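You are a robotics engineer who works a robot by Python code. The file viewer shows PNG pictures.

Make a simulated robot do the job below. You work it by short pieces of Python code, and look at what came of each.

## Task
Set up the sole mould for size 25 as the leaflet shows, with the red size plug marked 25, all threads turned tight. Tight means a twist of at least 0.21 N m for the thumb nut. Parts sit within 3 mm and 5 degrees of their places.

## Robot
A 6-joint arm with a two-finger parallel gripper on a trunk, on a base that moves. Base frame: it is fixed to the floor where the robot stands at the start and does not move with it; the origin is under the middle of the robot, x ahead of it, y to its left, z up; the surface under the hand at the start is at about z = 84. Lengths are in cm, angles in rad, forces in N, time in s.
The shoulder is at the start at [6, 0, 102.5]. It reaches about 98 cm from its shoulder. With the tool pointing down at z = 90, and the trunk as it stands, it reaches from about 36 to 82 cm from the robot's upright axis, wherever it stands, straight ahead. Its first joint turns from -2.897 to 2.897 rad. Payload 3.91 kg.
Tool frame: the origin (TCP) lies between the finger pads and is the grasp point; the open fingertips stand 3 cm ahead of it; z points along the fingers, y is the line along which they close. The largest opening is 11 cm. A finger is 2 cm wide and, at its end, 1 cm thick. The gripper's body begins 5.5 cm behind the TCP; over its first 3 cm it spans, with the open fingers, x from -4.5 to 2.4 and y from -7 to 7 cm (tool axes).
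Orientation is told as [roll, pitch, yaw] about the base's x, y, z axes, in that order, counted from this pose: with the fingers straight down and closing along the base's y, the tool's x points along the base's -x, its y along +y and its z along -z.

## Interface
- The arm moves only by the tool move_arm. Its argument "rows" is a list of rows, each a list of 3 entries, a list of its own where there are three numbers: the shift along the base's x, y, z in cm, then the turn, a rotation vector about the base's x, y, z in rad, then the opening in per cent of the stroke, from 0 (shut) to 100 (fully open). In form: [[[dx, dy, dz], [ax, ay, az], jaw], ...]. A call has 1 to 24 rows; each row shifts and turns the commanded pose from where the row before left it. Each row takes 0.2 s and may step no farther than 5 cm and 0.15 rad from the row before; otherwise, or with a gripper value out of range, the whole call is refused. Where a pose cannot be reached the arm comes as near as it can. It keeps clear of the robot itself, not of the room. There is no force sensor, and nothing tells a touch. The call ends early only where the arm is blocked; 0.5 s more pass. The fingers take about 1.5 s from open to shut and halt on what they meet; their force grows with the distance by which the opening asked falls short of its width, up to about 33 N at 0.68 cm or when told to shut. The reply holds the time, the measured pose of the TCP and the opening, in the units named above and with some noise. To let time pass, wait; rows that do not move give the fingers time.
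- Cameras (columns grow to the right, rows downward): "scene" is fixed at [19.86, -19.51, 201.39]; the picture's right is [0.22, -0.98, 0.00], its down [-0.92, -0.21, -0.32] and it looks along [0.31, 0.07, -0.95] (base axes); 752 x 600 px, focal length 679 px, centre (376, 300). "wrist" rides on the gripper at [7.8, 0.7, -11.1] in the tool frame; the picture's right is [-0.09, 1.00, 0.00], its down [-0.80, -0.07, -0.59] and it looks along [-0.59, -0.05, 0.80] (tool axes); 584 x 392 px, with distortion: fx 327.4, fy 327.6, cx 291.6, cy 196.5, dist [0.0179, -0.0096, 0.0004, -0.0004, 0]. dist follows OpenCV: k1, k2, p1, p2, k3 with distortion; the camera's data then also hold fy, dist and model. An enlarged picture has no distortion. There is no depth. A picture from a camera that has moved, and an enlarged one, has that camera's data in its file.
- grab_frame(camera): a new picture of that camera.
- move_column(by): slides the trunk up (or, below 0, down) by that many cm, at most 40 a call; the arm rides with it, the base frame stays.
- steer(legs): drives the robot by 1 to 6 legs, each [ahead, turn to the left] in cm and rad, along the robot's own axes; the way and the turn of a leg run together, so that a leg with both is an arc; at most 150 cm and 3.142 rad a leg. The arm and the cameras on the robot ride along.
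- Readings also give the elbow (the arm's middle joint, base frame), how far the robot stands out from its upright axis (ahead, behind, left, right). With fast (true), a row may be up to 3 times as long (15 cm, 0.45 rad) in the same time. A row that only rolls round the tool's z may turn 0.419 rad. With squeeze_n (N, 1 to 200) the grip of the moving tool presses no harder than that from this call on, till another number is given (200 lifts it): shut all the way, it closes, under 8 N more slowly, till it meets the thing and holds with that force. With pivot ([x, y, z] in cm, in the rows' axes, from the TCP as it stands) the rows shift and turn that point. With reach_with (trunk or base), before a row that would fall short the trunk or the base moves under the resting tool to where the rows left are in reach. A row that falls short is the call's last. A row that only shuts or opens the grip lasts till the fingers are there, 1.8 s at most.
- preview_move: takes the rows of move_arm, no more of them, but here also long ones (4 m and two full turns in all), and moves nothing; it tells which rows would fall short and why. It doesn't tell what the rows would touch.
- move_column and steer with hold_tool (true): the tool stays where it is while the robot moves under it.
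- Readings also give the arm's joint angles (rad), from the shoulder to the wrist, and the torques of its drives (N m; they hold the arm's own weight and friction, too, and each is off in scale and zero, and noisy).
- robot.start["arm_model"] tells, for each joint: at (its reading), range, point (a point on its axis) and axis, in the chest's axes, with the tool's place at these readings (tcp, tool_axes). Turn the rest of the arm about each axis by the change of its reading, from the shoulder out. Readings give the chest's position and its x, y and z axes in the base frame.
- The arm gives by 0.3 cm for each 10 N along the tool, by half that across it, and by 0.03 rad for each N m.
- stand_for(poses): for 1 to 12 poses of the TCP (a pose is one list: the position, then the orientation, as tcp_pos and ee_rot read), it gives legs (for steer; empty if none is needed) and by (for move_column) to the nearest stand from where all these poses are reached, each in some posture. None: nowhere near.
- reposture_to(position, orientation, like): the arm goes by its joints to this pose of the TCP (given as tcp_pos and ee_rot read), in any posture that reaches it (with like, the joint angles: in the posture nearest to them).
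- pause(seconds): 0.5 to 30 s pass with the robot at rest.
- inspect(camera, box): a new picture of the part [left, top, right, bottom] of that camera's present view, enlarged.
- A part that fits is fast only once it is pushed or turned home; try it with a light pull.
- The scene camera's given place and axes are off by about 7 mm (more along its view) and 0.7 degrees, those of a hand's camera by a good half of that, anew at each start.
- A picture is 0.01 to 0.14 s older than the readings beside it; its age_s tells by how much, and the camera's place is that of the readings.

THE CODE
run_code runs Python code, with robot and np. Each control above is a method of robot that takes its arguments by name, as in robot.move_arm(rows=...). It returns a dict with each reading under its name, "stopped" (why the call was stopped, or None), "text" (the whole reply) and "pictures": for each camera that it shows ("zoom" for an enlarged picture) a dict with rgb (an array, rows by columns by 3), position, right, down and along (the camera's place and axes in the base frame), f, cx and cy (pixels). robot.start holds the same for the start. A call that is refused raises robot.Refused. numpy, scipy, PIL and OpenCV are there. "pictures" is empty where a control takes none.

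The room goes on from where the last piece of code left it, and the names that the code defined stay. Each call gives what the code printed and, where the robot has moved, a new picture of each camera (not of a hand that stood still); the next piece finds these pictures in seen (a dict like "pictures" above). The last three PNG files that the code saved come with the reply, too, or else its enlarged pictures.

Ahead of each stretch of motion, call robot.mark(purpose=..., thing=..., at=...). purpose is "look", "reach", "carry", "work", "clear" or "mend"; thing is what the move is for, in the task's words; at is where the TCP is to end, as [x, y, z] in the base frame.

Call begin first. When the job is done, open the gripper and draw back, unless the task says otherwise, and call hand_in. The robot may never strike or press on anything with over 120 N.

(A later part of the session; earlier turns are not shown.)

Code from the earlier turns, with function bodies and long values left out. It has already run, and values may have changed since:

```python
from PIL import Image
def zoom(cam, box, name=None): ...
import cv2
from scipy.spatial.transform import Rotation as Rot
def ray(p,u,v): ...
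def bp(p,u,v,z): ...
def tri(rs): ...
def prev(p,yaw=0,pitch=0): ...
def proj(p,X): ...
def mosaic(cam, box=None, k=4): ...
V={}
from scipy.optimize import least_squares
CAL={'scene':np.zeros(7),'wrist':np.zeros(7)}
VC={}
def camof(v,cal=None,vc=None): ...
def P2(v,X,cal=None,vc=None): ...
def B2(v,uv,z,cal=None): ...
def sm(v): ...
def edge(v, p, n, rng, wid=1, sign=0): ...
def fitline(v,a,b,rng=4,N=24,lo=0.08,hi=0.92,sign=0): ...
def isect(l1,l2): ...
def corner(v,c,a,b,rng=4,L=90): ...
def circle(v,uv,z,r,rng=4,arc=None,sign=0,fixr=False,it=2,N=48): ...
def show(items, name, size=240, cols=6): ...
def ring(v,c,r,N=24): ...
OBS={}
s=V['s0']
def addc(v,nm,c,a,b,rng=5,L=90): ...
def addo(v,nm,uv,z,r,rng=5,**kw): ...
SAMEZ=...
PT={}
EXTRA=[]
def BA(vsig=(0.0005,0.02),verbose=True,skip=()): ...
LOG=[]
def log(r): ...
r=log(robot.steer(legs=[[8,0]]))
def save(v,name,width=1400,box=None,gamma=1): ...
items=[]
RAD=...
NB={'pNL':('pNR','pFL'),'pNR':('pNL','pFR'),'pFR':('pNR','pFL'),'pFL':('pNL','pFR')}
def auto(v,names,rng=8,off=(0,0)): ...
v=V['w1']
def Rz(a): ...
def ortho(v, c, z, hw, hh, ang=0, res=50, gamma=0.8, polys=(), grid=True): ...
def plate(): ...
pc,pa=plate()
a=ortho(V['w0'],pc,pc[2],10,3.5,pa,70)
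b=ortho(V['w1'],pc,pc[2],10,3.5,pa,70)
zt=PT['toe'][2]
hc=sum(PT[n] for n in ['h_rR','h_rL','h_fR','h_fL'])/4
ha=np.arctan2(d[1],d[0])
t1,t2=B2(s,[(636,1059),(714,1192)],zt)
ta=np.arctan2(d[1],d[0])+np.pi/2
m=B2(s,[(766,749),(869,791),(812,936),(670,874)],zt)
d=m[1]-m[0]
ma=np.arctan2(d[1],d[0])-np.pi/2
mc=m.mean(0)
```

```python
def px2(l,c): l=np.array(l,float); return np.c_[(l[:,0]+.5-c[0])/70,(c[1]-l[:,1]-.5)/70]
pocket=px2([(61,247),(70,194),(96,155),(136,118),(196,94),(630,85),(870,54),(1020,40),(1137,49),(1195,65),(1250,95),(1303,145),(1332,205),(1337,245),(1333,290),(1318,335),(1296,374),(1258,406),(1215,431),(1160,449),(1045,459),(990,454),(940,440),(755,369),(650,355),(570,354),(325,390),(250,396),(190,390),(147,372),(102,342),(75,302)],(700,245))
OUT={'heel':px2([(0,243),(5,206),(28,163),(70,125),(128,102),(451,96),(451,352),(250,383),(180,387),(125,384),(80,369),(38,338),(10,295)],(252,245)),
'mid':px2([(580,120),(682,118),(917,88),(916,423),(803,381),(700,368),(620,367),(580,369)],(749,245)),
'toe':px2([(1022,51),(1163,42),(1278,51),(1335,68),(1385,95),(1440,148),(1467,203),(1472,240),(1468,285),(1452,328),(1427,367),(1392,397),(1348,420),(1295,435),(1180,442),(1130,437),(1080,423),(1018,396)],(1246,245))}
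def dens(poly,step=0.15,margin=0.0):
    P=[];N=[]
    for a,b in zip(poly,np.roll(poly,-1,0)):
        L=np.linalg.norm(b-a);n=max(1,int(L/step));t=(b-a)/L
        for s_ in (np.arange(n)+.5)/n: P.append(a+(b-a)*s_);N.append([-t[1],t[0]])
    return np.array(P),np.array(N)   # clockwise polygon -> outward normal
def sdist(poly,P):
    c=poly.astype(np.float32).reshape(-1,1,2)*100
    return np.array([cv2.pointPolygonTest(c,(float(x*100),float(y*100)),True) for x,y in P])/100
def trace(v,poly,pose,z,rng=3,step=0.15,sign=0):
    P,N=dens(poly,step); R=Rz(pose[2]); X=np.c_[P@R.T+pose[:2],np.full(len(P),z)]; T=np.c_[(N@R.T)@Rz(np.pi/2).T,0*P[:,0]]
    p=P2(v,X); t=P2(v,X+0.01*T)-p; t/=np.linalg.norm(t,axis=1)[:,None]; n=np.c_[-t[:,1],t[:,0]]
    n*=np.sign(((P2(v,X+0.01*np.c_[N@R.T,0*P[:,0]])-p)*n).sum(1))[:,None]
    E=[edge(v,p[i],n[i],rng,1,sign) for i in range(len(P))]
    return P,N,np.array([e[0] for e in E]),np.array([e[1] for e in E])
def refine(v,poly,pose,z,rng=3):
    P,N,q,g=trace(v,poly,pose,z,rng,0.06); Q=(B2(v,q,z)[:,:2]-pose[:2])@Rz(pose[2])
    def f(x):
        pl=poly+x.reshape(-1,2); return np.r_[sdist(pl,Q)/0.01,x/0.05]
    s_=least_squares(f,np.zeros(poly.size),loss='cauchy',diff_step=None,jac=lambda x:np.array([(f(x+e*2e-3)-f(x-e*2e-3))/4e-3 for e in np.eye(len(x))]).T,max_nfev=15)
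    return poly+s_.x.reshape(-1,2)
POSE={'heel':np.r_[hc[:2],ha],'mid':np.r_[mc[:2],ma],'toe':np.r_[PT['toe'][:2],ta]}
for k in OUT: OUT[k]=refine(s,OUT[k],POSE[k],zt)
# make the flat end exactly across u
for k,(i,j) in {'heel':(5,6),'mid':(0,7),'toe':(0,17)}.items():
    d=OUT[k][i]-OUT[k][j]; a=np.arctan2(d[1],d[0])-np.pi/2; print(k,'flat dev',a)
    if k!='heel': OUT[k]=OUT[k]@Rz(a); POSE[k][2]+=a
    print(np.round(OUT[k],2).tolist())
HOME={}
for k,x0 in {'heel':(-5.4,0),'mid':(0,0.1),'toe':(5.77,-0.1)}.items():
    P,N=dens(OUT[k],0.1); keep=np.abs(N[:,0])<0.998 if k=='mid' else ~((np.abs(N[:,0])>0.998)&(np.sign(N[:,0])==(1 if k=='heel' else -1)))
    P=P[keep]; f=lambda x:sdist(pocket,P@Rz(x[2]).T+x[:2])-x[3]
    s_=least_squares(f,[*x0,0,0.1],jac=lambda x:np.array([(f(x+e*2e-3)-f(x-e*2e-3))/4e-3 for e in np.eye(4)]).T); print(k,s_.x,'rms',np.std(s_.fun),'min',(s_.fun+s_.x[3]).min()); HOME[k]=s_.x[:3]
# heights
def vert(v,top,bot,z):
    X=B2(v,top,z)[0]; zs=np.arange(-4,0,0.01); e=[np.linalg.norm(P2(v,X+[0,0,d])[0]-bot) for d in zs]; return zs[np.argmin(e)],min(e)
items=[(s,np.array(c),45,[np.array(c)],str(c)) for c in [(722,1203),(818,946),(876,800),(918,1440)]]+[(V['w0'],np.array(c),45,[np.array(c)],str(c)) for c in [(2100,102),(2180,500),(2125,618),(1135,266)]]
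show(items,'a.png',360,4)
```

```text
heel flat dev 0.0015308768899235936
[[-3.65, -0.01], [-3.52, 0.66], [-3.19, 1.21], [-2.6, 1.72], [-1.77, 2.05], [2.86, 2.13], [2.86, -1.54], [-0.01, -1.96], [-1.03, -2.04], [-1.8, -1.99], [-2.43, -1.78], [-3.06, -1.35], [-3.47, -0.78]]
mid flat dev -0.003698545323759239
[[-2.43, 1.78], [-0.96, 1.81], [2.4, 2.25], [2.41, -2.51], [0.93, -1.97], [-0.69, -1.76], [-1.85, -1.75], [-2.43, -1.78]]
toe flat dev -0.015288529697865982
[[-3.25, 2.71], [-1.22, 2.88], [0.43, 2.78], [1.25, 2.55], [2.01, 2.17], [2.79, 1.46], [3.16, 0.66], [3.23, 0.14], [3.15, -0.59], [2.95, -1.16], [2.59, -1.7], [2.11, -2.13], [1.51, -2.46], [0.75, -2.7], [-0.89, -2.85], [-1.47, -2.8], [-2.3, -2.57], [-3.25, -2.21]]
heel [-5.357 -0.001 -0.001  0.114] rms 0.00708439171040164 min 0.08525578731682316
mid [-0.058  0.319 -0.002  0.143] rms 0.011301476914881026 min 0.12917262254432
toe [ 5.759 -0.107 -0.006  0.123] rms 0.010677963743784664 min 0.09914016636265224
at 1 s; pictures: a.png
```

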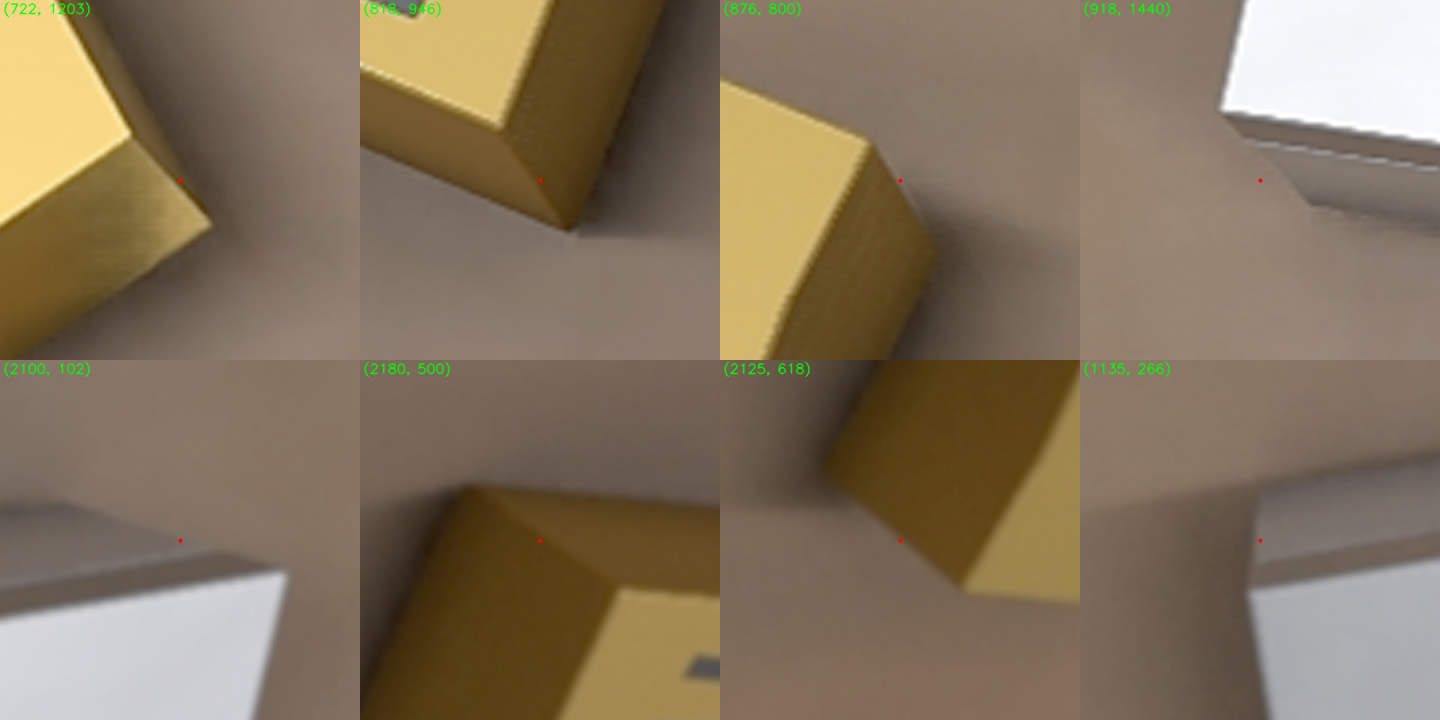

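```python
print('toe',vert(s,(709.5,1191.75),(729.75,1214.25),zt),'mid',vert(s,(808,933),(826,959),zt),vert(V['w0'],(2199.5,512),(2162,486.5),zt),'plate',vert(s,(908.5,1423),(931,1446),pc[2]),vert(V['w0'],(2126.5,110),(2072,93),pc[2]))
CMD={'p':np.array([47.55,-16.85,118.47]),'yaw':0.0,'jaw':100.0}
def plan(wps,vmax=4.6,wmax=0.145,blend=3.0,ramp=1.6):
    # wps: list of (xyz, yaw, jaw); rounded corners, eased speed
    K=[np.r_[CMD['p'],CMD['yaw'],CMD['jaw']]]+[np.r_[p,y,j] for p,y,j in wps]
    pts=[K[0]]
    for i in range(1,len(K)-1):
        a,b,c=K[i-1],K[i],K[i+1]; la=np.linalg.norm((b-a)[:3])+1e-9; lc=np.linalg.norm((c-b)[:3])+1e-9
        p0=b+(a-b)*min(.45,blend/la); p1=b+(c-b)*min(.45,blend/lc)
        for t in np.linspace(0,1,9): pts.append((1-t)**2*p0+2*t*(1-t)*b+t*t*p1)
    pts.append(K[-1]); pts=np.array(pts); d=np.diff(pts,axis=0)
    c=np.maximum(np.linalg.norm(d[:,:3],axis=1)/vmax,np.abs(d[:,3])/wmax)+1e-9; S_=np.r_[0,np.cumsum(c)]; T=S_[-1]
    n=1
    while True:
        w_=np.minimum(1,np.minimum(np.arange(n)+.75,n-np.arange(n)-.4)/ramp)
        if w_.sum()>=T: break
        n+=1
    ss=np.r_[0,np.cumsum(w_)]/w_.sum()*T
    Q=np.stack([np.interp(ss,S_,pts[:,k]) for k in range(5)],1); Q[0]=K[0]; Q[-1]=K[-1]
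    return [[[float(x) for x in (b-a)[:3]],[0.,0.,float((b-a)[3])],float(np.clip(b[4],0,100))] for a,b in zip(Q[:-1],Q[1:])]
def run(rows,**kw):
    n=int(np.ceil(len(rows)/24)); m=int(np.ceil(len(rows)/n))
    for i in range(0,len(rows),m):
        part=rows[i:i+m]; r=log(robot.move_arm(rows=part,**kw))
        for d,a,j in part: CMD['p']=CMD['p']+d; CMD['yaw']+=a[2]; CMD['jaw']=j
        LOG[-1]['cmd']=(CMD['p'].copy(),CMD['yaw'],CMD['jaw'])
        if r['stopped']: print('STOPPED',r['stopped'],r['text']); break
    print('t',r['time'],'cmd',CMD['p'],round(CMD['yaw'],4),'tcp',r['tcp_pos'],r['ee_rot'],'open',r['opening'],'\n  q',r['joint angles'],'tau',r['joint torques'],'chest',r['chest position'])
    return r
def go(wps,sq=None,**kw):
    return run(plan(wps,**kw),**({} if sq is None else {'squeeze_n':sq}))
def snap(name,box=(0,0,584,250),k=4,cam='wrist'):
    v=mosaic(cam,list(box),k); v['name']=name; v['log']=len(LOG)-1; V[name]=v; return v
g=POSE['heel'][:2]+Rz(POSE['heel'][2])@[-0.39,0]
rows=plan([((g[0]-1,g[1]-0.7,99),np.pi/2+ha-0.1,82),((g[0],g[1],93.5),np.pi/2+ha,80)]); print(len(rows),robot.preview_move(rows=rows)['text'])
r=run(rows)
v=snap('w2'); save(v,'a.png',1164)
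```

```text
toe (np.float64(-2.3800000000000345), np.float64(0.14459826525050615)) mid (np.float64(-2.3300000000000356), np.float64(0.4616935316248233)) (np.float64(-2.210000000000038), np.float64(0.35703956600663517)) plate (np.float64(-3.0400000000000205), np.float64(1.3579924997941637)) (np.float64(-2.920000000000023), np.float64(0.6322161413705139))
13 every row is in reach
t 4.1 cmd [70.033  0.053 93.5  ] 1.5858 tcp [69.88, 0.06, 93.53] [0.002, 0.005, 1.584] open 8.82 
  q [-0.003, 0.571, 0.0, 1.67, -0.007, 0.902, -1.578] tau [0.33, -21.38, -0.8, -7.67, 0.03, 0.02, 0.15] chest [7.9, 0.13, 102.47]
a.png scale 0.49978531558608846
at 4 s; pictures: scene, wrist, a.png
```

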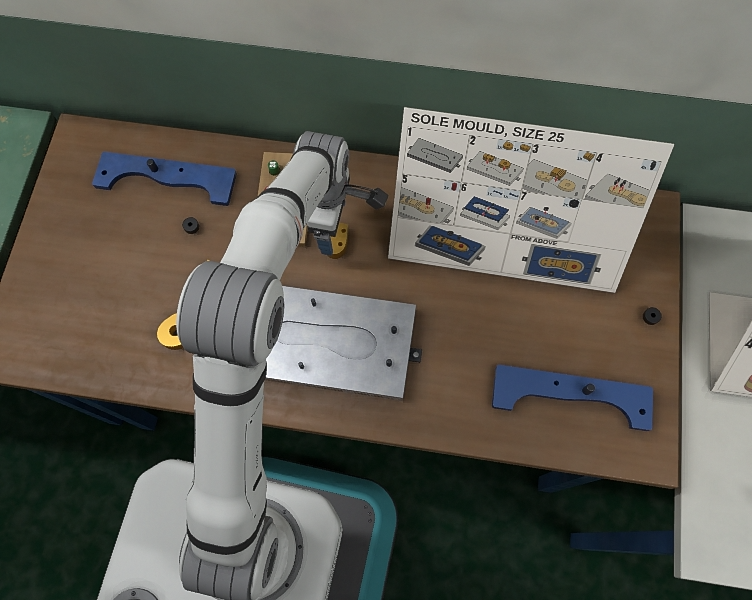

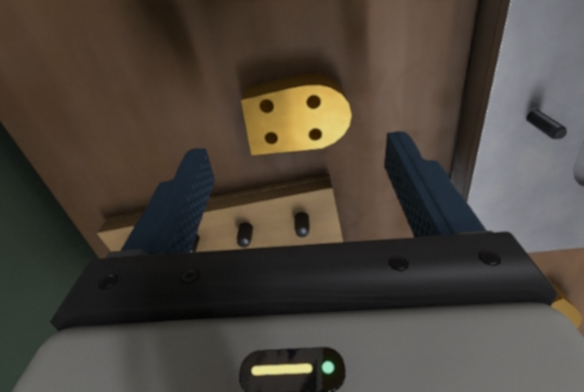

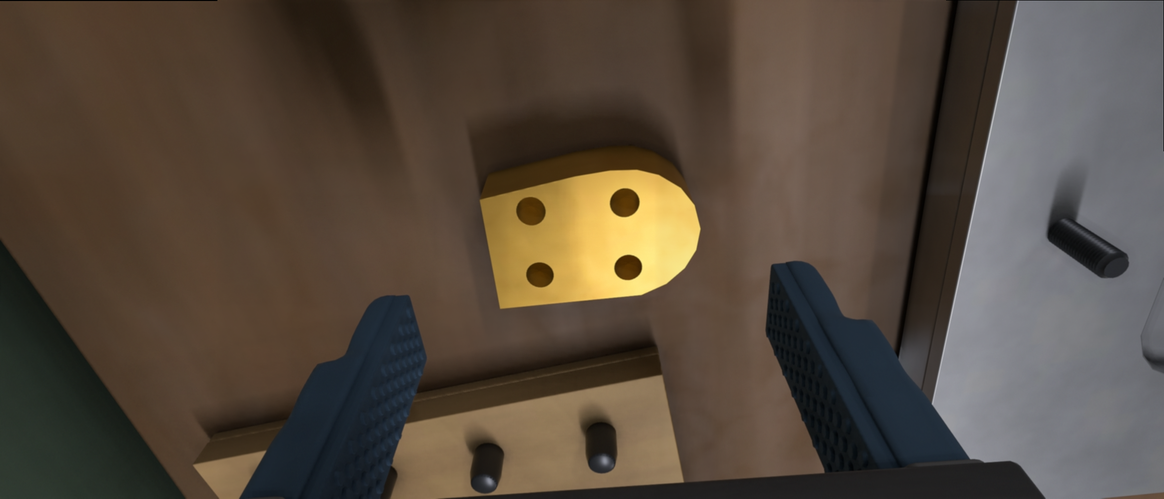

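```python
R0=np.diag([-1.,1,-1])
def Rtool(e): return Rot.from_euler('xyz',e).as_matrix()@R0
Ms=[]
for n,l in (('w0',0),('w1',1),('w2',2)):
    V[n]['log']=l; v=V[n]; Rt=Rtool(LOG[l]['ee_rot']); Rc=np.stack([v['right'],v['down'],v['along']],1)
    with np.printoptions(precision=4): print(n,Rt.T@(v['position']-LOG[l]['tcp_pos']),(Rt.T@Rc).T.ravel())
    Ms.append(Rt.T@Rc)
MR=Rot.from_matrix(Ms).mean().as_matrix(); MP=np.array([7.8,0.7,-11.1])
items=[]
v=V['w2']; auto(v,['h_rR','h_rL','h_fR','h_fL'],rng=25) if False else None
for n,uv in {'h_fR':(1061,422),'h_rR':(1249,405),'h_fL':(1079,549),'h_rL':(1256,534)}.items(): addo(v,n,uv,86.1,.42,5,it=3)
addo(v,'studF',(2230,528),88.85,.31,4)
v=snap('s1',(265,275,430,405),6,'scene')
auto(v,['pNR','pFR','studN','studF','dowN','dowF','boltR'],rng=4)
FIN={}
def fing(v,guess):
    out=[]
    for sgn,(cp,cm,a,b) in zip((-1,1),guess):
        l=fitline(v,cp,cm,4,lo=.15,hi=.85); out.append(l)
        q1=isect(l,fitline(v,cp,a,3,lo=.25,hi=.9)); q2=isect(l,fitline(v,cm,b,4,lo=.15,hi=.9))
        FIN[(v['name'],sgn,1)]=q1; FIN[(v['name'],sgn,-1)]=q2
        items.append((v,q1,25,[q1],'f+'));items.append((v,q2,25,[q2],'f-'))
fing(V['w0'],[((735,597),(775,722),(708,599),(752,778)),((1633,521),(1616,657),(1661,518),(1645,712))])
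fing(V['w2'],[((818,590),(853,713),(791,592),(833,768)),((1543,529),(1532,662),(1571,526),(1558,718))])
show(items,'a.png',160,10)
print(FIN)
```

```text
w0 [  7.9103   0.6631 -11.1086] [-0.0868  0.9962 -0.0015 -0.8013 -0.0707 -0.5939 -0.5918 -0.0502  0.8045]
w1 [  7.8251   0.7621 -11.1781] [-0.0873  0.9962 -0.0024 -0.8017 -0.0718 -0.5936 -0.5914 -0.0499  0.8048]
w2 [  7.6799   0.5431 -11.2007] [-0.0856  0.9964  0.0007 -0.8014 -0.0684 -0.5943 -0.5919 -0.0514  0.8042]
{('w0', -1, 1): array([734.483, 596.663]), ('w0', -1, -1): array([775.649, 723.596]), ('w0', 1, 1): array([1632.355,  520.769]), ('w0', 1, -1): array([1614.614,  656.943]), ('w2', -1, 1): array([818.409, 589.688]), ('w2', -1, -1): array([854.221, 716.998]), ('w2', 1, 1): array([1542.449,  528.227]), ('w2', 1, -1): array([1531.058,  662.275])}
at 4 s; pictures: a.png
```

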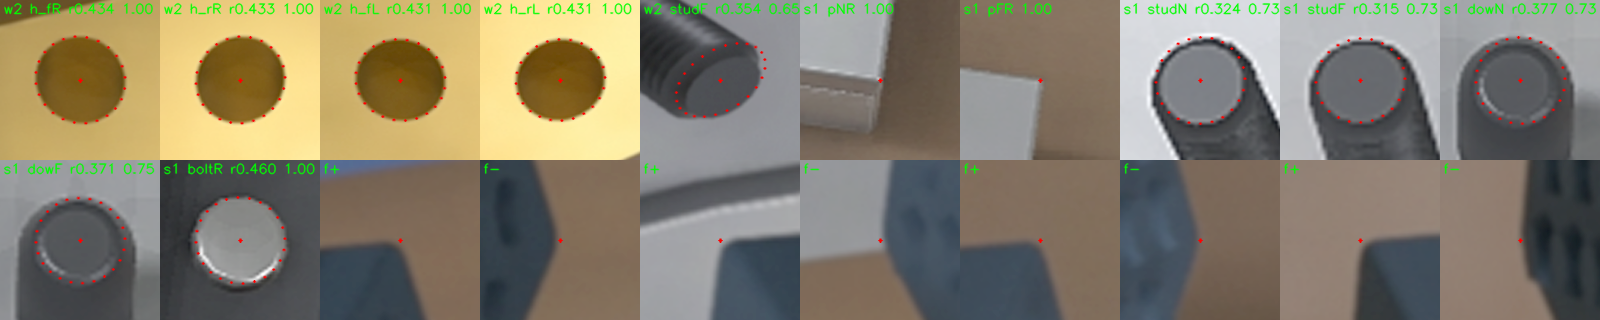

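```python
for k in list(OBS):
    if k[1] in('studN','studF','dowN','dowF','boltR'): OBS.pop(k)
def fuse(v):
    if v['cam']!='wrist' or 'raw' in v: return
    L=LOG[v['log']]; v['raw']={k:np.array(v[k]).copy() for k in('position','right','down','along')}
    Rc=np.stack([v['right'],v['down'],v['along']],1); Rt=Rot.from_matrix([Rtool(L['ee_rot']),Rc@MR.T]).mean().as_matrix()
    t=(np.array(L['tcp_pos'])+v['position']-Rt@MP)/2
    v['position']=t+Rt@MP; v['right'],v['down'],v['along']=(Rt@MR).T
def tool(v):
    vc=VC.get(v['name'],np.zeros(6)); Rc=Rot.from_rotvec(vc[:3]).as_matrix()@np.stack([v['right'],v['down'],v['along']],1); Rt=Rc@MR.T
    return v['position']+vc[3:]-Rt@MP,Rt
def tstr(v):
    t,Rt=tool(v); return f"tcp {t} rot {Rot.from_matrix(Rt@R0).as_euler('xyz')}"
def toolview(v): return dict(v,position=MP,right=MR[:,0],down=MR[:,1],along=MR[:,2],name=None)
def snap(name,box=(0,0,584,250),k=4,cam='wrist'):
    v=mosaic(cam,list(box),k); v['name']=name; v['log']=len(LOG)-1; V[name]=v; fuse(v); return v
for n in V: fuse(V[n])
FA=[0.95]
def fres(cal,X,vc,a=None):
    r=[]
    # half width of the pad's end is solved by symmetry
    for (vn,sg,sx),q in FIN.items():
        v=toolview(V[vn]); op=LOG[V[vn]['log']]['opening']
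        pos,R,f=camof(v,cal['wrist'],np.zeros(6)); d=R@[(q[0]-v['cx'])/f,(q[1]-v['cy'])/f,1]; p=pos+d*(3-pos[2])/d[2]
        r.append([p[0],p[1]-sg*op/2,sx])
    r=np.array(r); a=np.mean(r[:,0]*r[:,2]); FA[0]=a
    return np.r_[(r[:,0]-a*r[:,2])/0.03,r[:,1]/0.02]
EXTRA[:]=[fres]
print(fres({'wrist':np.zeros(7)},0,0),FA)
VC.clear(); BA(vsig=(0.0012,0.06)); print(fres(CAL,0,0),FA)
for n in('w0','w1','w2'): print(tstr(V[n]))
print(np.linalg.norm(PT['pNL']-PT['pNR']),np.linalg.norm(PT['pNL']-PT['pFL']),np.linalg.norm(PT['h_fL']-PT['h_fR']),np.linalg.norm(PT['h_fL']-PT['h_rL']))
```

```text
[-7.947 -8.23  -5.867 -5.99  -7.795 -7.83  -6.004 -5.562 21.027 21.801  5.358  5.897 18.297 19.119  7.844  8.507] [np.float64(0.9207876271972482)]
cost 10.506657076970646 154
scene [ 0.0118 -0.0136  0.0059  1.1751 -0.3322  0.226   0.    ]
wrist [-0.0029 -0.0057  0.0037 -0.2008 -0.1444 -0.5478 -0.001 ] sd [0.0023 0.0019 0.0016 0.0346 0.0391 0.0385 0.0016]
w0 [-0.0006  0.0001  0.      0.0162 -0.0297 -0.0227]
w1 [ 0.0007 -0.0003  0.0005 -0.0245  0.123   0.0402]
w2 [-0.0004 -0.     -0.      0.0041 -0.0566 -0.0132]
bL_d [74.125 47.741 85.199] sd [0.137 0.237 0.135]
bL_s [77.934 33.16  85.199] sd [0.119 0.181 0.135]
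bR_d [ 49.957 -58.691  85.199] sd [0.123 0.166 0.135]
bR_s [ 51.727 -43.778  85.199] sd [0.101 0.113 0.135]
h_fL [71.59   1.035 86.127] sd [0.068 0.085 0.126]
h_fR [71.616 -1.06  86.127] sd [0.068 0.079 0.126]
h_rL [68.793  1.    86.128] sd [0.063 0.083 0.126]
h_rR [68.82  -1.097 86.128] sd [0.063 0.077 0.126]
nutL [66.924 27.664 85.671] sd [0.091 0.157 0.135]
nutR [ 67.556 -58.8    85.67 ] sd [0.146 0.158 0.135]
pFL [57.907 12.609 86.82 ] sd [0.071 0.107 0.13 ]
pFR [ 59.967 -17.225  86.82 ] sd [0.076 0.056 0.131]
pNL [41.043 11.434 86.82 ] sd [0.072 0.108 0.131]
pNR [ 43.097 -18.407  86.82 ] sd [0.066 0.056 0.131]
toe [46.219 23.627 86.128] sd [0.08  0.143 0.126]
w0 {}
s0 {}
w1 {}
w2 {}
s1 {}
[-0.083 -0.44   0.194  0.132 -0.107 -0.195  0.233  0.74   0.459  0.524 -0.443 -0.391 -0.749 -0.61   0.709  0.871] [np.float64(0.9477443047976876)]
tcp [ 39.47  -16.804 118.531] rot [-0.001 -0.001 -0.002]
tcp [ 47.585 -16.832 118.42 ] rot [-0.001  0.003 -0.002]
tcp [69.965  0.061 93.564] rot [0.001 0.005 1.584]
29.911574986140845 16.904747820952934 2.095556013085115 2.796897532610168
at 4 s; pictures: none, as the robot has not moved
```

```python
def upd():
    global pc,pa,zt,ZT
    pc,pa=plate(); zt=PT['toe'][2]; ZT=(pc[2]-3.0+zt-2.3)/2
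upd()
hc=sum(PT[n] for n in ['h_rR','h_rL','h_fR','h_fL'])/4; d=PT['h_fL']+PT['h_fR']-PT['h_rL']-PT['h_rR']; ha=np.arctan2(d[1],d[0])
def yawof(Rt): return Rot.from_matrix(Rt@R0).as_euler('xyz')[2]
def wrap(a): return (a+np.pi)%(2*np.pi)-np.pi
def err(v):
    t,Rt=tool(v); c=LOG[v['log']]['cmd']; return t-c[0],wrap(yawof(Rt)-c[1])
e,ey=err(V['w2']); g=np.r_[hc[:2]+Rz(ha)@[-0.395,0],ZT+4.1]; print(g,ha,e,ey)
r=go([(g-e,np.pi/2+ha-ey,76)],vmax=3)
r=run([[[0,0,0],[0,0,0],0]])
v=snap('w3',(150,60,440,250)); save(v,'a.png',870); print(tstr(v))
```

```text
[69.81  -0.036 87.924] 0.013005335652328675 [-0.068  0.008  0.064] -0.001335188204157678
t 5.7 cmd [69.878 -0.044 87.859] 1.5851 tcp [69.64, -0.08, 87.81] [0.002, 0.005, 1.584] open 8.42 
  q [-0.002, 0.649, 0.0, 1.716, -0.007, 0.778, -1.578] tau [0.06, -22.57, -0.82, -7.46, -0.04, 0.14, 0.1] chest [7.91, 0.13, 102.46]
t 7.0 cmd [69.878 -0.044 87.859] 1.5851 tcp [69.59, -0.11, 87.86] [0.0, 0.006, 1.586] open 6.48 
  q [-0.002, 0.648, 0.0, 1.717, -0.007, 0.777, -1.58] tau [0.32, -21.52, -0.79, -7.78, 0.0, 0.18, 0.06] chest [7.9, 0.14, 102.46]
a.png scale 0.7512953367875648
tcp [69.641 -0.023 87.861] rot [0.    0.005 1.585]
at 7 s; pictures: scene, wrist, a.png
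```

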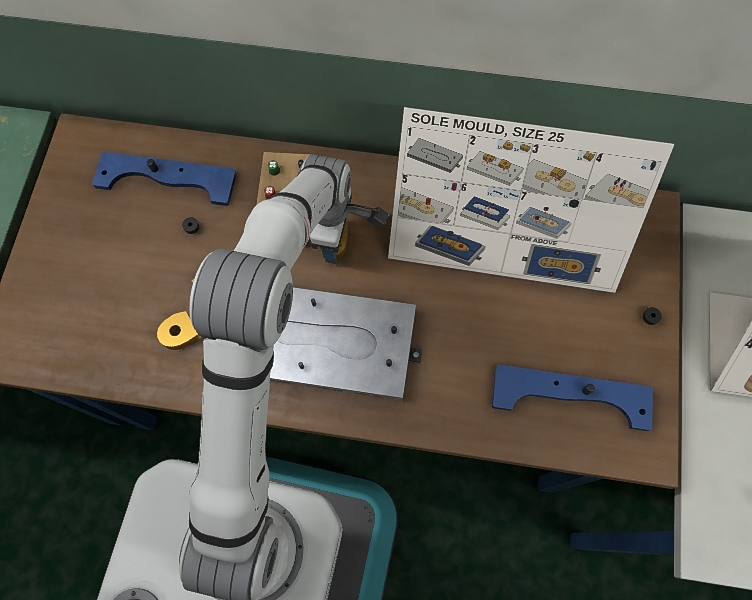

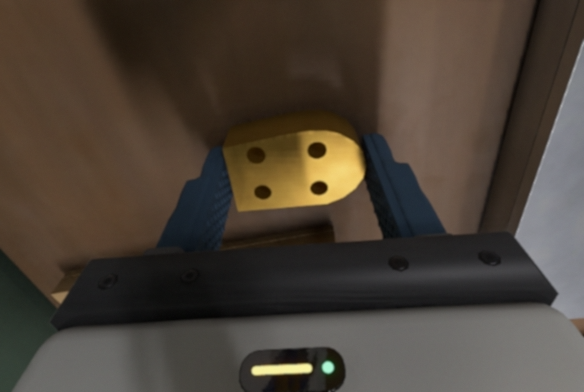

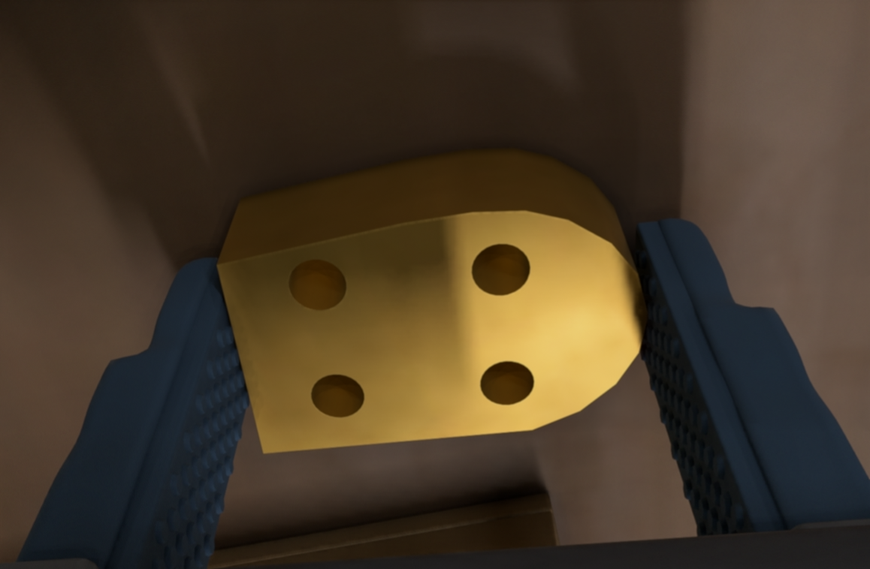

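```python
HH={'h_rR':(-1.4,-1.05),'h_rL':(-1.4,1.05),'h_fR':(1.4,-1.05),'h_fL':(1.4,1.05)}
def fit_holes(v,pose,z,rng=6,names=None,free_z=True):
    names=names or list(HH); L=np.array([HH[n] for n in names]); obs=[]
    for l in L:
        c=np.r_[pose[:2]+Rz(pose[2])@l,z]; q,c,r,g=circle(v,P2(v,c)[0],z,.43,rng,it=4); obs.append(q); items.append((v,q,60,[q,ring(v,c,r)],f'r{r:.3f} {g:.2f}'))
    obs=np.array(obs)
    f=lambda x:np.r_[(P2(v,np.c_[L@Rz(x[2]).T+x[:2],np.full(len(L),x[3])])-obs).ravel(),(x[3]-z)*(0.1 if free_z else 1e3)]
    s_=least_squares(f,np.r_[pose,z]); return s_.x,np.abs(s_.fun).max()
items=[]
v=V['w3']; t,Rt=tool(v)
x,res=fit_holes(v,np.r_[t[:2]+[0.395,0],ha],zt,rng=14); print(x,res)
def to_hand(v,x):
    t,Rt=tool(v); return Rt.T@(np.r_[x[:2],x[3]]-t), wrap(x[2]-yawof(Rt))
HAND=to_hand(v,x); print(HAND)
def home(k): return np.r_[pc[:2]+Rz(pa)@HOME[k][:2],pa+HOME[k][2]]
def tcp_for(hand,pose,z):
    yaw=pose[2]-hand[1]; return np.r_[pose[:2],z]-Rtool([0,0,yaw])@hand[0],yaw
show(items,'a.png',160,10)
ZP=pc[2]; tp,yw=tcp_for(HAND,home('heel'),ZP-0.8+2.3); print(tp,yw)
robot.mark(purpose="carry",thing="heel insert",at=[float(a) for a in tp])
p0=CMD['p'].copy(); y0=CMD['yaw']
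r=go([((p0[0],p0[1],95.5),y0-0.15,0),((tp[0]+0.05,tp[1],95.5),yw+0.06,0),((tp[0]+0.05,tp[1],tp[2]+1.5),yw,0)])
v=snap('w4'); save(v,'b.png',1164); print(tstr(v))
```

```text
[70.037  0.023  0.015 86.132] 0.10929137354298746
(array([-0.049, -0.398,  1.729]), np.float64(-1.5696925617487394))
[50.057  2.84  90.049] 0.06678021979203796
t 10.1 cmd [50.107  2.84  91.549] 0.0668 tcp [49.88, 2.73, 91.55] [-0.002, -0.002, 0.069] open 0.0 
  q [-0.075, 0.218, 0.0, 2.334, -0.003, 0.586, 0.01] tau [0.13, -12.83, -0.81, -6.79, 0.01, 0.1, 0.17] chest [7.88, 0.13, 102.47]
b.png scale 0.49978531558608846
tcp [49.869  2.728 91.609] rot [-0.003 -0.003  0.067]
at 10 s; pictures: scene, wrist, a.png, b.png
```

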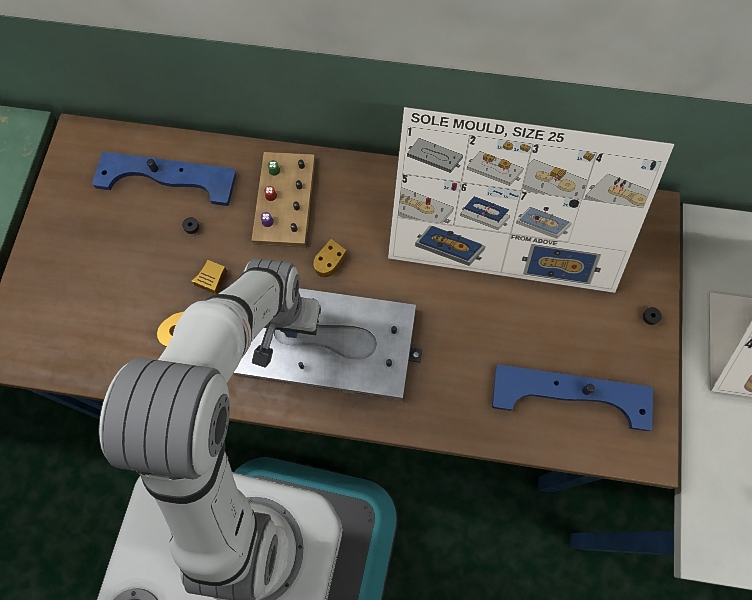

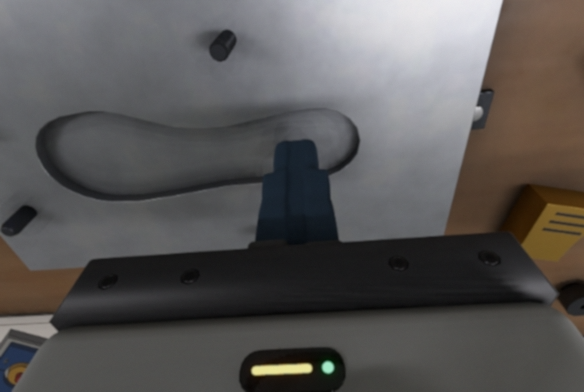

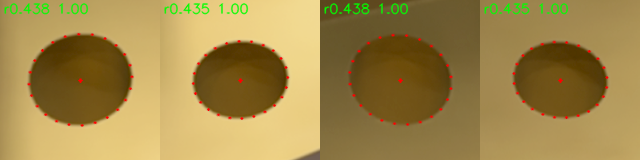

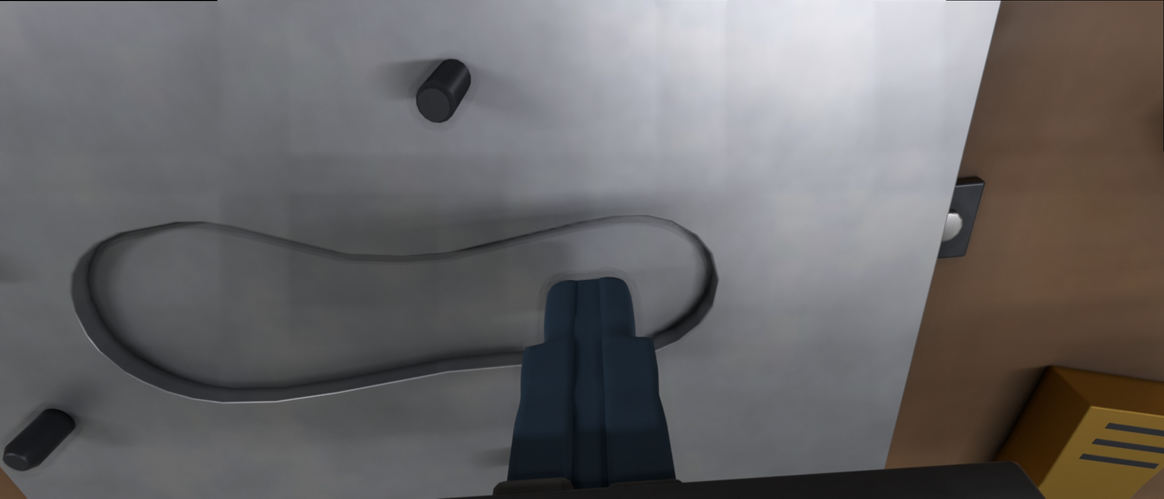

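```python
v=snap('s2',(235,140,365,290),6,'scene'); save(v,'a.png',700)
print(LOG[-2]); print(LOG[-1])
print(B2(v,[(560,700)],zt))
```

```text
a.png scale 0.8974358974358975
{'stopped': None, 'time': 7.0, 'tcp_pos': [69.59, -0.11, 87.86], 'ee_rot': [0.0, 0.006, 1.586], 'opening': 6.48, 'joint angles': [-0.002, 0.648, 0.0, 1.717, -0.007, 0.777, -1.58], 'joint torques': [0.32, -21.52, -0.79, -7.78, 0.0, 0.18, 0.06], 'elbow': [40.83, -0.28, 132.18], "joints allow a turn about the tool's z of": [4.538, -1.396], 'trunk travel left (down, up)': [-45.0, 16.0], 'robot x, y, heading': [8.07, 0.04, 0.001], 'stands out': [67.4, 26.0, 26.3, 26.3], 'chest position': [7.9, 0.14, 102.46], 'chest axes': [[1.0, 0.0, -0.0001], [0.0, 1.0, -0.0001], [0.0001, 0.0001, 1.0]], 'cmd': (array([69.878, -0.044, 87.859]), 1.585136850651383, 0)}
{'stopped': None, 'time': 10.1, 'tcp_pos': [49.88, 2.73, 91.55], 'ee_rot': [-0.002, -0.002, 0.069], 'opening': 0.0, 'joint angles': [-0.075, 0.218, 0.0, 2.334, -0.003, 0.586, 0.01], 'joint torques': [0.13, -12.83, -0.81, -6.79, 0.01, 0.1, 0.17], 'elbow': [26.16, 1.03, 140.6], "joints allow a turn about the tool's z of": [2.967, -2.967], 'trunk travel left (down, up)': [-45.0, 16.0], 'robot x, y, heading': [8.07, 0.04, 0.001], 'stands out': [46.9, 26.0, 26.3, 26.3], 'chest position': [7.88, 0.13, 102.47], 'chest axes': [[1.0, 0.0, 0.0001], [0.0, 1.0, 0.0], [-0.0001, 0.0, 1.0]], 'cmd': (array([50.107,  2.84 , 91.549]), 0.06678021979203796, 0.0)}
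[[65.892  0.422 86.128]]
at 10 s; pictures: a.png
```

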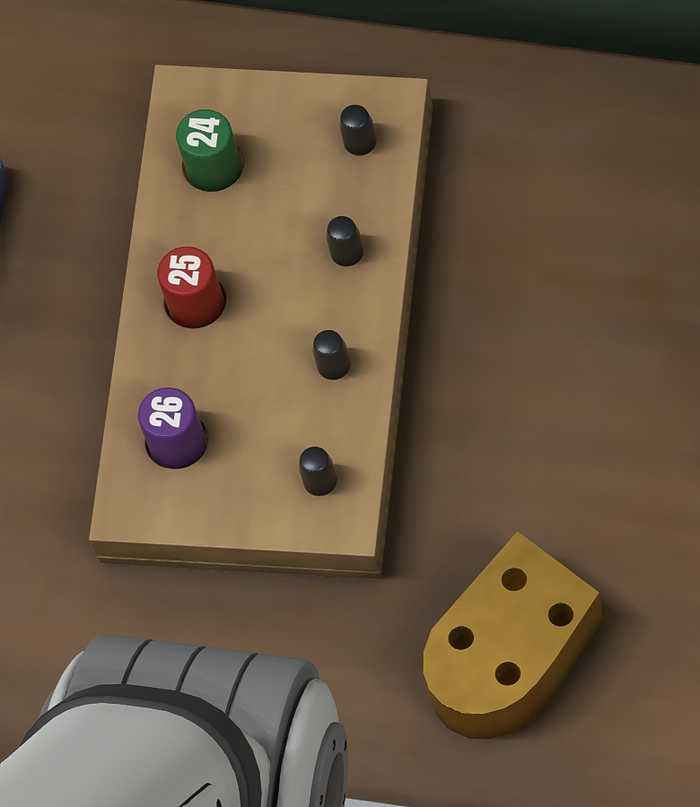

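```python
def plate_of(X):
    c=(X['pNL']+X['pNR']+X['pFL']+X['pFR'])/4; d=X['pNR']-X['pNL']+X['pFR']-X['pFL']; e=X['pFL']-X['pNL']+X['pFR']-X['pNR']
    return c,(np.arctan2(d[1],d[0])*900+(np.arctan2(e[1],e[0])-np.pi/2)*289)/1189
def PW(L,dz=0.):
    L=np.atleast_2d(np.array(L,float)); return np.c_[L[:,:2]@Rz(pa).T+pc[:2],np.full(len(L),pc[2]+dz)]
def PL(X): return (np.atleast_2d(X)[:,:2]-pc[:2])@Rz(pa)
rect=PL([PT[n] for n in('pNL','pFL','pFR','pNR')]); print(rect)
# the pocket outline was read with the older calibration: carry it over through the picture it was read in
pocket=pocket*(np.linalg.norm(PT['pNL']-PT['pNR'])/29.848)
v=V['w4']
im=ortho(v,pc,pc[2],10,3.5,pa,70,polys=[PW(dens(pocket,0.3)[0])],grid=False)
im2=ortho(V['s1'],pc,pc[2],10,3.5,pa,70,polys=[PW(dens(pocket,0.3)[0])],grid=False)
Image.fromarray(np.vstack([im,im2])).save('a.png')
items=[]
hp=np.r_[B2(V['s2'],[(569,698)],zt)[0][:2],-0.47]
x,res=fit_holes(V['s2'],hp,zt,rng=6,free_z=False); print(x,res); POSE['heel']=x[:3]
```

```text
[[-14.95   -8.449]
 [-14.958   8.456]
 [ 14.947   8.452]
 [ 14.962  -8.459]]
[66.014  0.171 -0.461 86.128] 0.05935929623819902
at 10 s; pictures: a.png
```

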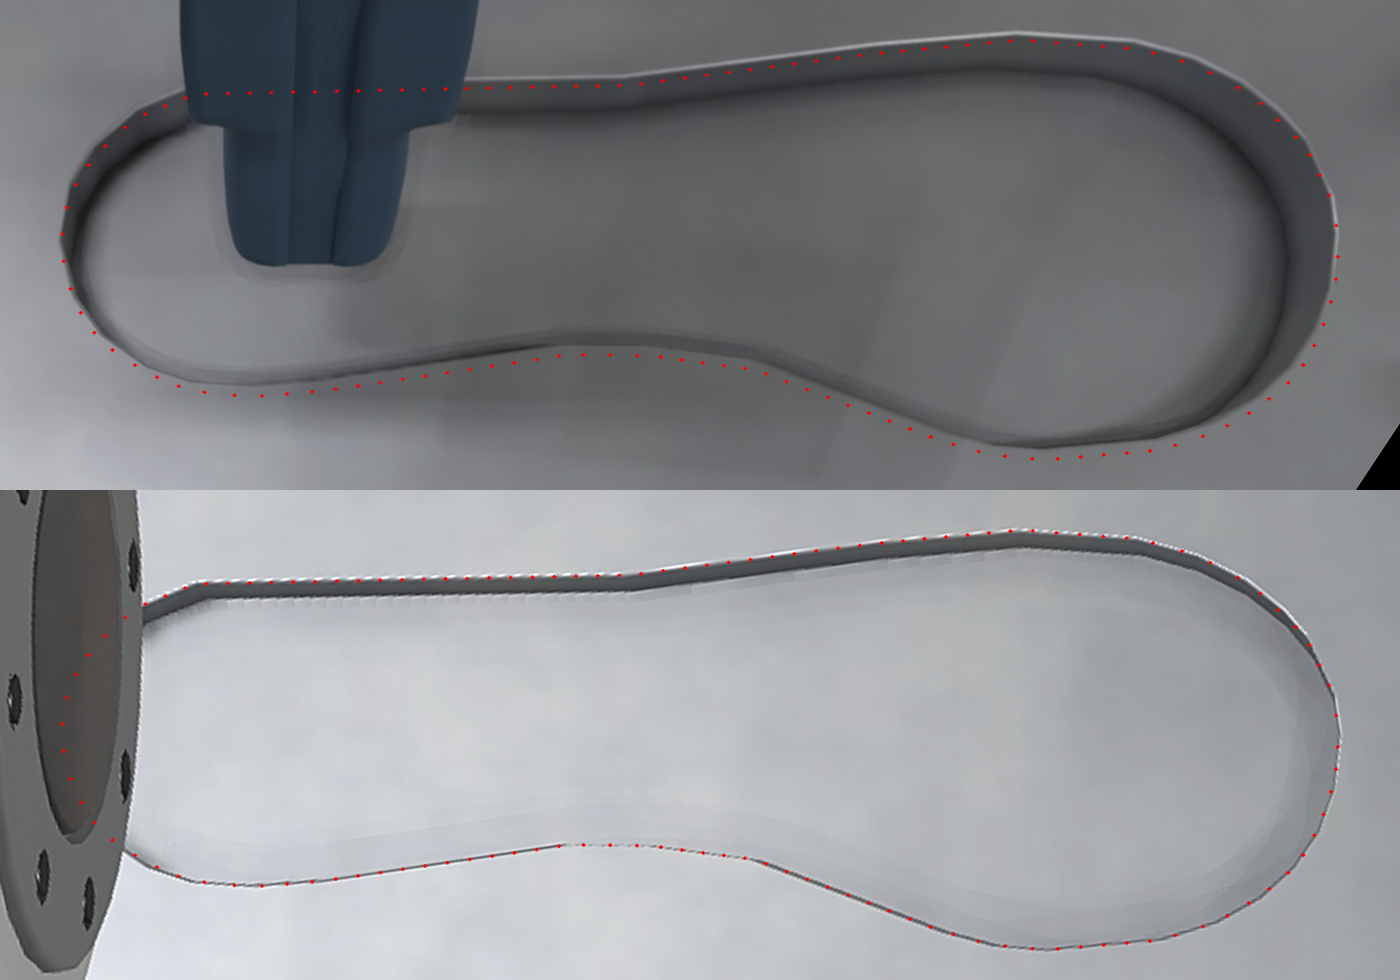

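```python
EDG={}
def notfinger(v,q):
    im=sm(v); ok=(q[:,0]>8)&(q[:,1]>8)&(q[:,0]<im.shape[1]-8)&(q[:,1]<im.shape[0]-8); out=ok.copy()
    for i in np.where(ok)[0]:
        pt=im[int(q[i,1])-7:int(q[i,1])+8,int(q[i,0])-7:int(q[i,0])+8].reshape(-1,3)
        out[i]=(pt[:,2]-pt[:,0]<14).all() and pt.max()>45
    return out
def plate_edges(v,polys,rng,sel=None,gmin=1.5):
    Ps=[];Ns=[];Qs=[]
    for poly,step in polys:
        P,N,q,g=trace(v,poly,np.r_[pc[:2],pa],pc[2],rng,step)
        k=notfinger(v,q)&(g>gmin)
        if v['cam']=='wrist':  # not behind the gripper's body
            k&=((q[:,1]-v['cy'])/v['f']<(246-196.5)/327.4-0.062*(q[:,0]-v['cx'])/v['f']-0.02)
        if sel is not None: k&=sel(P,q)
        Ps.append(P[k]);Ns.append(N[k]);Qs.append(q[k])
    return np.vstack(Ps),np.vstack(Ns),np.vstack(Qs)
def edge_res(v,E,cal,vc,c,a):
    pos,R,f=camof(v,cal,vc); q=E[2]; d=np.c_[(q[:,0]-v['cx'])/f,(q[:,1]-v['cy'])/f,np.ones(len(q))]@R.T
    X=pos+d*((c[2]-pos[2])/d[:,2])[:,None]; return (((X[:,:2]-c[:2])@Rz(a)-E[0])*E[1]).sum(1)
def locate(v,sel=None,rngs=(22,10,5,4),polys=None,sig=(0.0012,0.07),pts=(),keep=True):
    polys=polys or [(pocket,0.3),(rect,0.5)]
    x=VC.get(v['name'],np.zeros(6))
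    for rng in rngs:
        E=plate_edges(v,polys,rng*v['f']/1310,sel)
        f=lambda x:np.r_[edge_res(v,E,None,x,pc,pa)/0.02,x/np.repeat(sig,3)*0.5,np.concatenate([(P2(v,X,None,x)[0]-q)/0.5 for X,q in pts]+[[]])]
        x=least_squares(f,x,loss='cauchy',f_scale=1.0+rng/5,x_scale=np.repeat(sig,3)).x; VC[v['name']]=x
    r=edge_res(v,E,None,x,pc,pa); k=np.abs(r)<0.04; E=tuple(e[k] for e in E)
    if keep: EDG[v['name']]=E
    print(v['name'],'edges',k.sum(),'of',len(k),'rms',r[k].std().round(4),'vc',x[:3]*1000,x[3:],tstr(v))
def eres(cal,X,vc):
    c,a=plate_of(X); r=[np.zeros(1)]
    for n,E in EDG.items():
        if n in vc: r.append(edge_res(V[n],E,cal['wrist'],vc[n],c,a)/0.015*min(1,np.sqrt(25/len(E[0]))))
    return np.concatenate(r)
EXTRA[:]=[fres,eres]
def BA(vsig=(0.0012,0.06),verbose=1):
    obs=OBS
    names=sorted({k[1] for k in obs}); views=sorted({k[0] for k in obs if V[k[0]]['cam']=='wrist'}|set(EDG))
    for n in names:
        if n not in PT:
            k=[k for k in obs if k[1]==n][0]; PT[n]=B2(V[k[0]],obs[k],86)[0]
    x0=np.concatenate([CAL['scene'],CAL['wrist']]+[VC.get(n,np.zeros(6)) for n in views]+[PT[n] for n in names])
    byv={}
    for (vn,n),q in obs.items(): byv.setdefault(vn,[]).append((names.index(n),q))
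    nv=len(views)
    def f(x,detail=False):
        cal={'scene':x[:7],'wrist':x[7:14]}; vc=x[14:14+6*nv].reshape(-1,6); X=x[14+6*nv:].reshape(-1,3); r=[];det={}
        for vn,l in byv.items():
            v=V[vn]; idx=[a for a,b in l]; q=np.array([b for a,b in l])
            e=P2(v,X[idx],cal[v['cam']],vc[views.index(vn)] if vn in views else np.zeros(6))-q
            sg=0.5 if v['cam']=='scene' else 0.5*max(1,v['f']/1310)*np.maximum(1,30/np.linalg.norm(X[idx]-v['position'],axis=1))[:,None]
            r.append((e/sg).ravel())
            if detail: det[vn]={names[a]:np.round(b,1).tolist() for a,b in zip(idx,e)}
        r.append(x[:7]/[.012,.012,.012,.7,.7,1.2,.003]); r.append(x[7:14]/[.007,.007,.007,.4,.4,.5,.002])
        r.append((vc/np.repeat(vsig,3)).ravel())
        for g in SAMEZ:
            z=np.array([X[names.index(n),2] for n in g if n in names])
            if len(z)>1: r.append((z-z.mean())/0.005)
        r.append((X[:,2]-86.5)/3)
        for e in EXTRA: r.append(np.atleast_1d(e(cal,dict(zip(names,X)),dict(zip(views,vc)))))
        return det if detail else np.concatenate(r)
    sol=least_squares(f,x0,loss='soft_l1',f_scale=2,x_scale='jac',max_nfev=40); x=sol.x
    CAL['scene']=x[:7].copy();CAL['wrist']=x[7:14].copy()
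    for i,n in enumerate(views): VC[n]=x[14+6*i:20+6*i].copy()
    for i,n in enumerate(names): PT[n]=x[14+6*nv+3*i:17+6*nv+3*i].copy()
    upd()
    with np.printoptions(precision=4):
        print('cost',sol.cost,len(sol.fun),'plate',pc,pa,'zt',zt,'ZT',ZT); print('scene',CAL['scene']); print('wrist',CAL['wrist'])
    if verbose>1:
        for n in views: print(n,VC[n][:3]*1000,VC[n][3:])
    d=f(x,True); print({vn:{k:e for k,e in d[vn].items() if np.hypot(*e)>1.5} for vn in d if any(np.hypot(*e)>1.5 for e in d[vn].values())})
locate(V['w4']); locate(V['w2'],polys=[(rect,0.5)],rngs=(5,4)); BA(verbose=2)
x,res=fit_holes(V['s2'],POSE['heel'],zt,rng=6,free_z=False); print(x,res); POSE['heel']=x[:3]
for l in LOG[2:]: print(l['cmd'][0],np.array(l['tcp_pos'])-l['cmd'][0])
```

```text
w4 edges 137 of 139 rms 0.0134 vc [ 2.281 -4.961 -0.111] [-0.23  -0.068  0.019] tcp [49.694  2.684 91.666] rot [-0.001 -0.008  0.066]
w2 edges 24 of 24 rms 0.0015 vc [0.424 0.421 0.839] [-0.058 -0.004  0.031] tcp [69.892  0.124 93.615] rot [0.002 0.004 1.585]
cost 25.520557965097684 322 plate [50.6137 -2.8821 86.7721] -1.5013144961945155 zt 86.2168479347472 ZT 83.84446548009909
scene [ 0.0123 -0.0136  0.0056  1.1896 -0.3652  0.2071  0.0004]
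wrist [-0.0067 -0.0053  0.0039 -0.2092 -0.2075 -0.574  -0.0002]
w0 [-0.767  0.669  0.12 ] [ 0.02  -0.019 -0.055]
w1 [0.389 0.047 0.546] [-0.029  0.141  0.019]
w2 [-0.271 -0.291 -0.123] [ 0.058 -0.062  0.035]
w4 [ 0.402 -0.52  -0.152] [-0.053 -0.012  0.001]
{}
[66.077  0.167 -0.461 86.217] 0.08426561623514317
[70.033  0.053 93.5  ] [-0.153  0.007  0.03 ]
[69.878 -0.044 87.859] [-0.238 -0.036 -0.049]
[69.878 -0.044 87.859] [-0.288 -0.066  0.001]
[50.107  2.84  91.549] [-0.227 -0.11   0.001]
at 10 s; pictures: none, as the robot has not moved
```

```python
print('rack',B2(V['s2'],np.array([(91,540),(376,555),(428,79),(155,66)])/0.8974,86.0))
OFF=np.array([-0.24,-0.06,0.03])   # actual - commanded
hp=POSE['heel']; g=np.r_[hp[:2]+Rz(hp[2])@[-0.6,0.02],ZT+0.92+3]; gy=hp[2]+0.017
robot.mark(purpose="mend",thing="heel insert",at=[float(a) for a in g])
p0=CMD['p'].copy(); gc=g-OFF
r=go([((p0[0]+2,p0[1]-0.3,95),CMD['yaw']-0.05,25),((gc[0]-0.5,gc[1],95),gy+0.03,52),((gc[0],gc[1],91),gy,52)])
v=snap('w5',(150,40,440,250)); items=[]
x,res=fit_holes(v,hp,zt,rng=10); print(x,res,tstr(v)); print(to_hand(v,x)); save(v,'a.png',700)
```

```text
rack [[66.191 15.188 86.   ]
 [67.76   5.394 86.   ]
 [86.381  8.347 86.   ]
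 [84.801 18.184 86.   ]]
t 11.8 cmd [65.789  0.512 91.   ] -0.4436 tcp [65.67, 0.55, 90.99] [0.0, 0.005, -0.445] open 5.69 
  q [-0.01, 0.522, 0.0, 1.843, 0.002, 0.782, 0.454] tau [-0.25, -20.33, -0.82, -7.14, -0.08, 0.02, 0.05] chest [7.92, 0.14, 102.47]
[66.165  0.068 -0.46  86.124] 0.07213302549587297 tcp [65.675  0.586 91.058] rot [-0.001  0.004 -0.446]
(array([-0.686, -0.253,  4.932]), np.float64(-0.014300144542034765))
a.png scale 0.6044905008635578
at 12 s; pictures: scene, wrist, a.png
```

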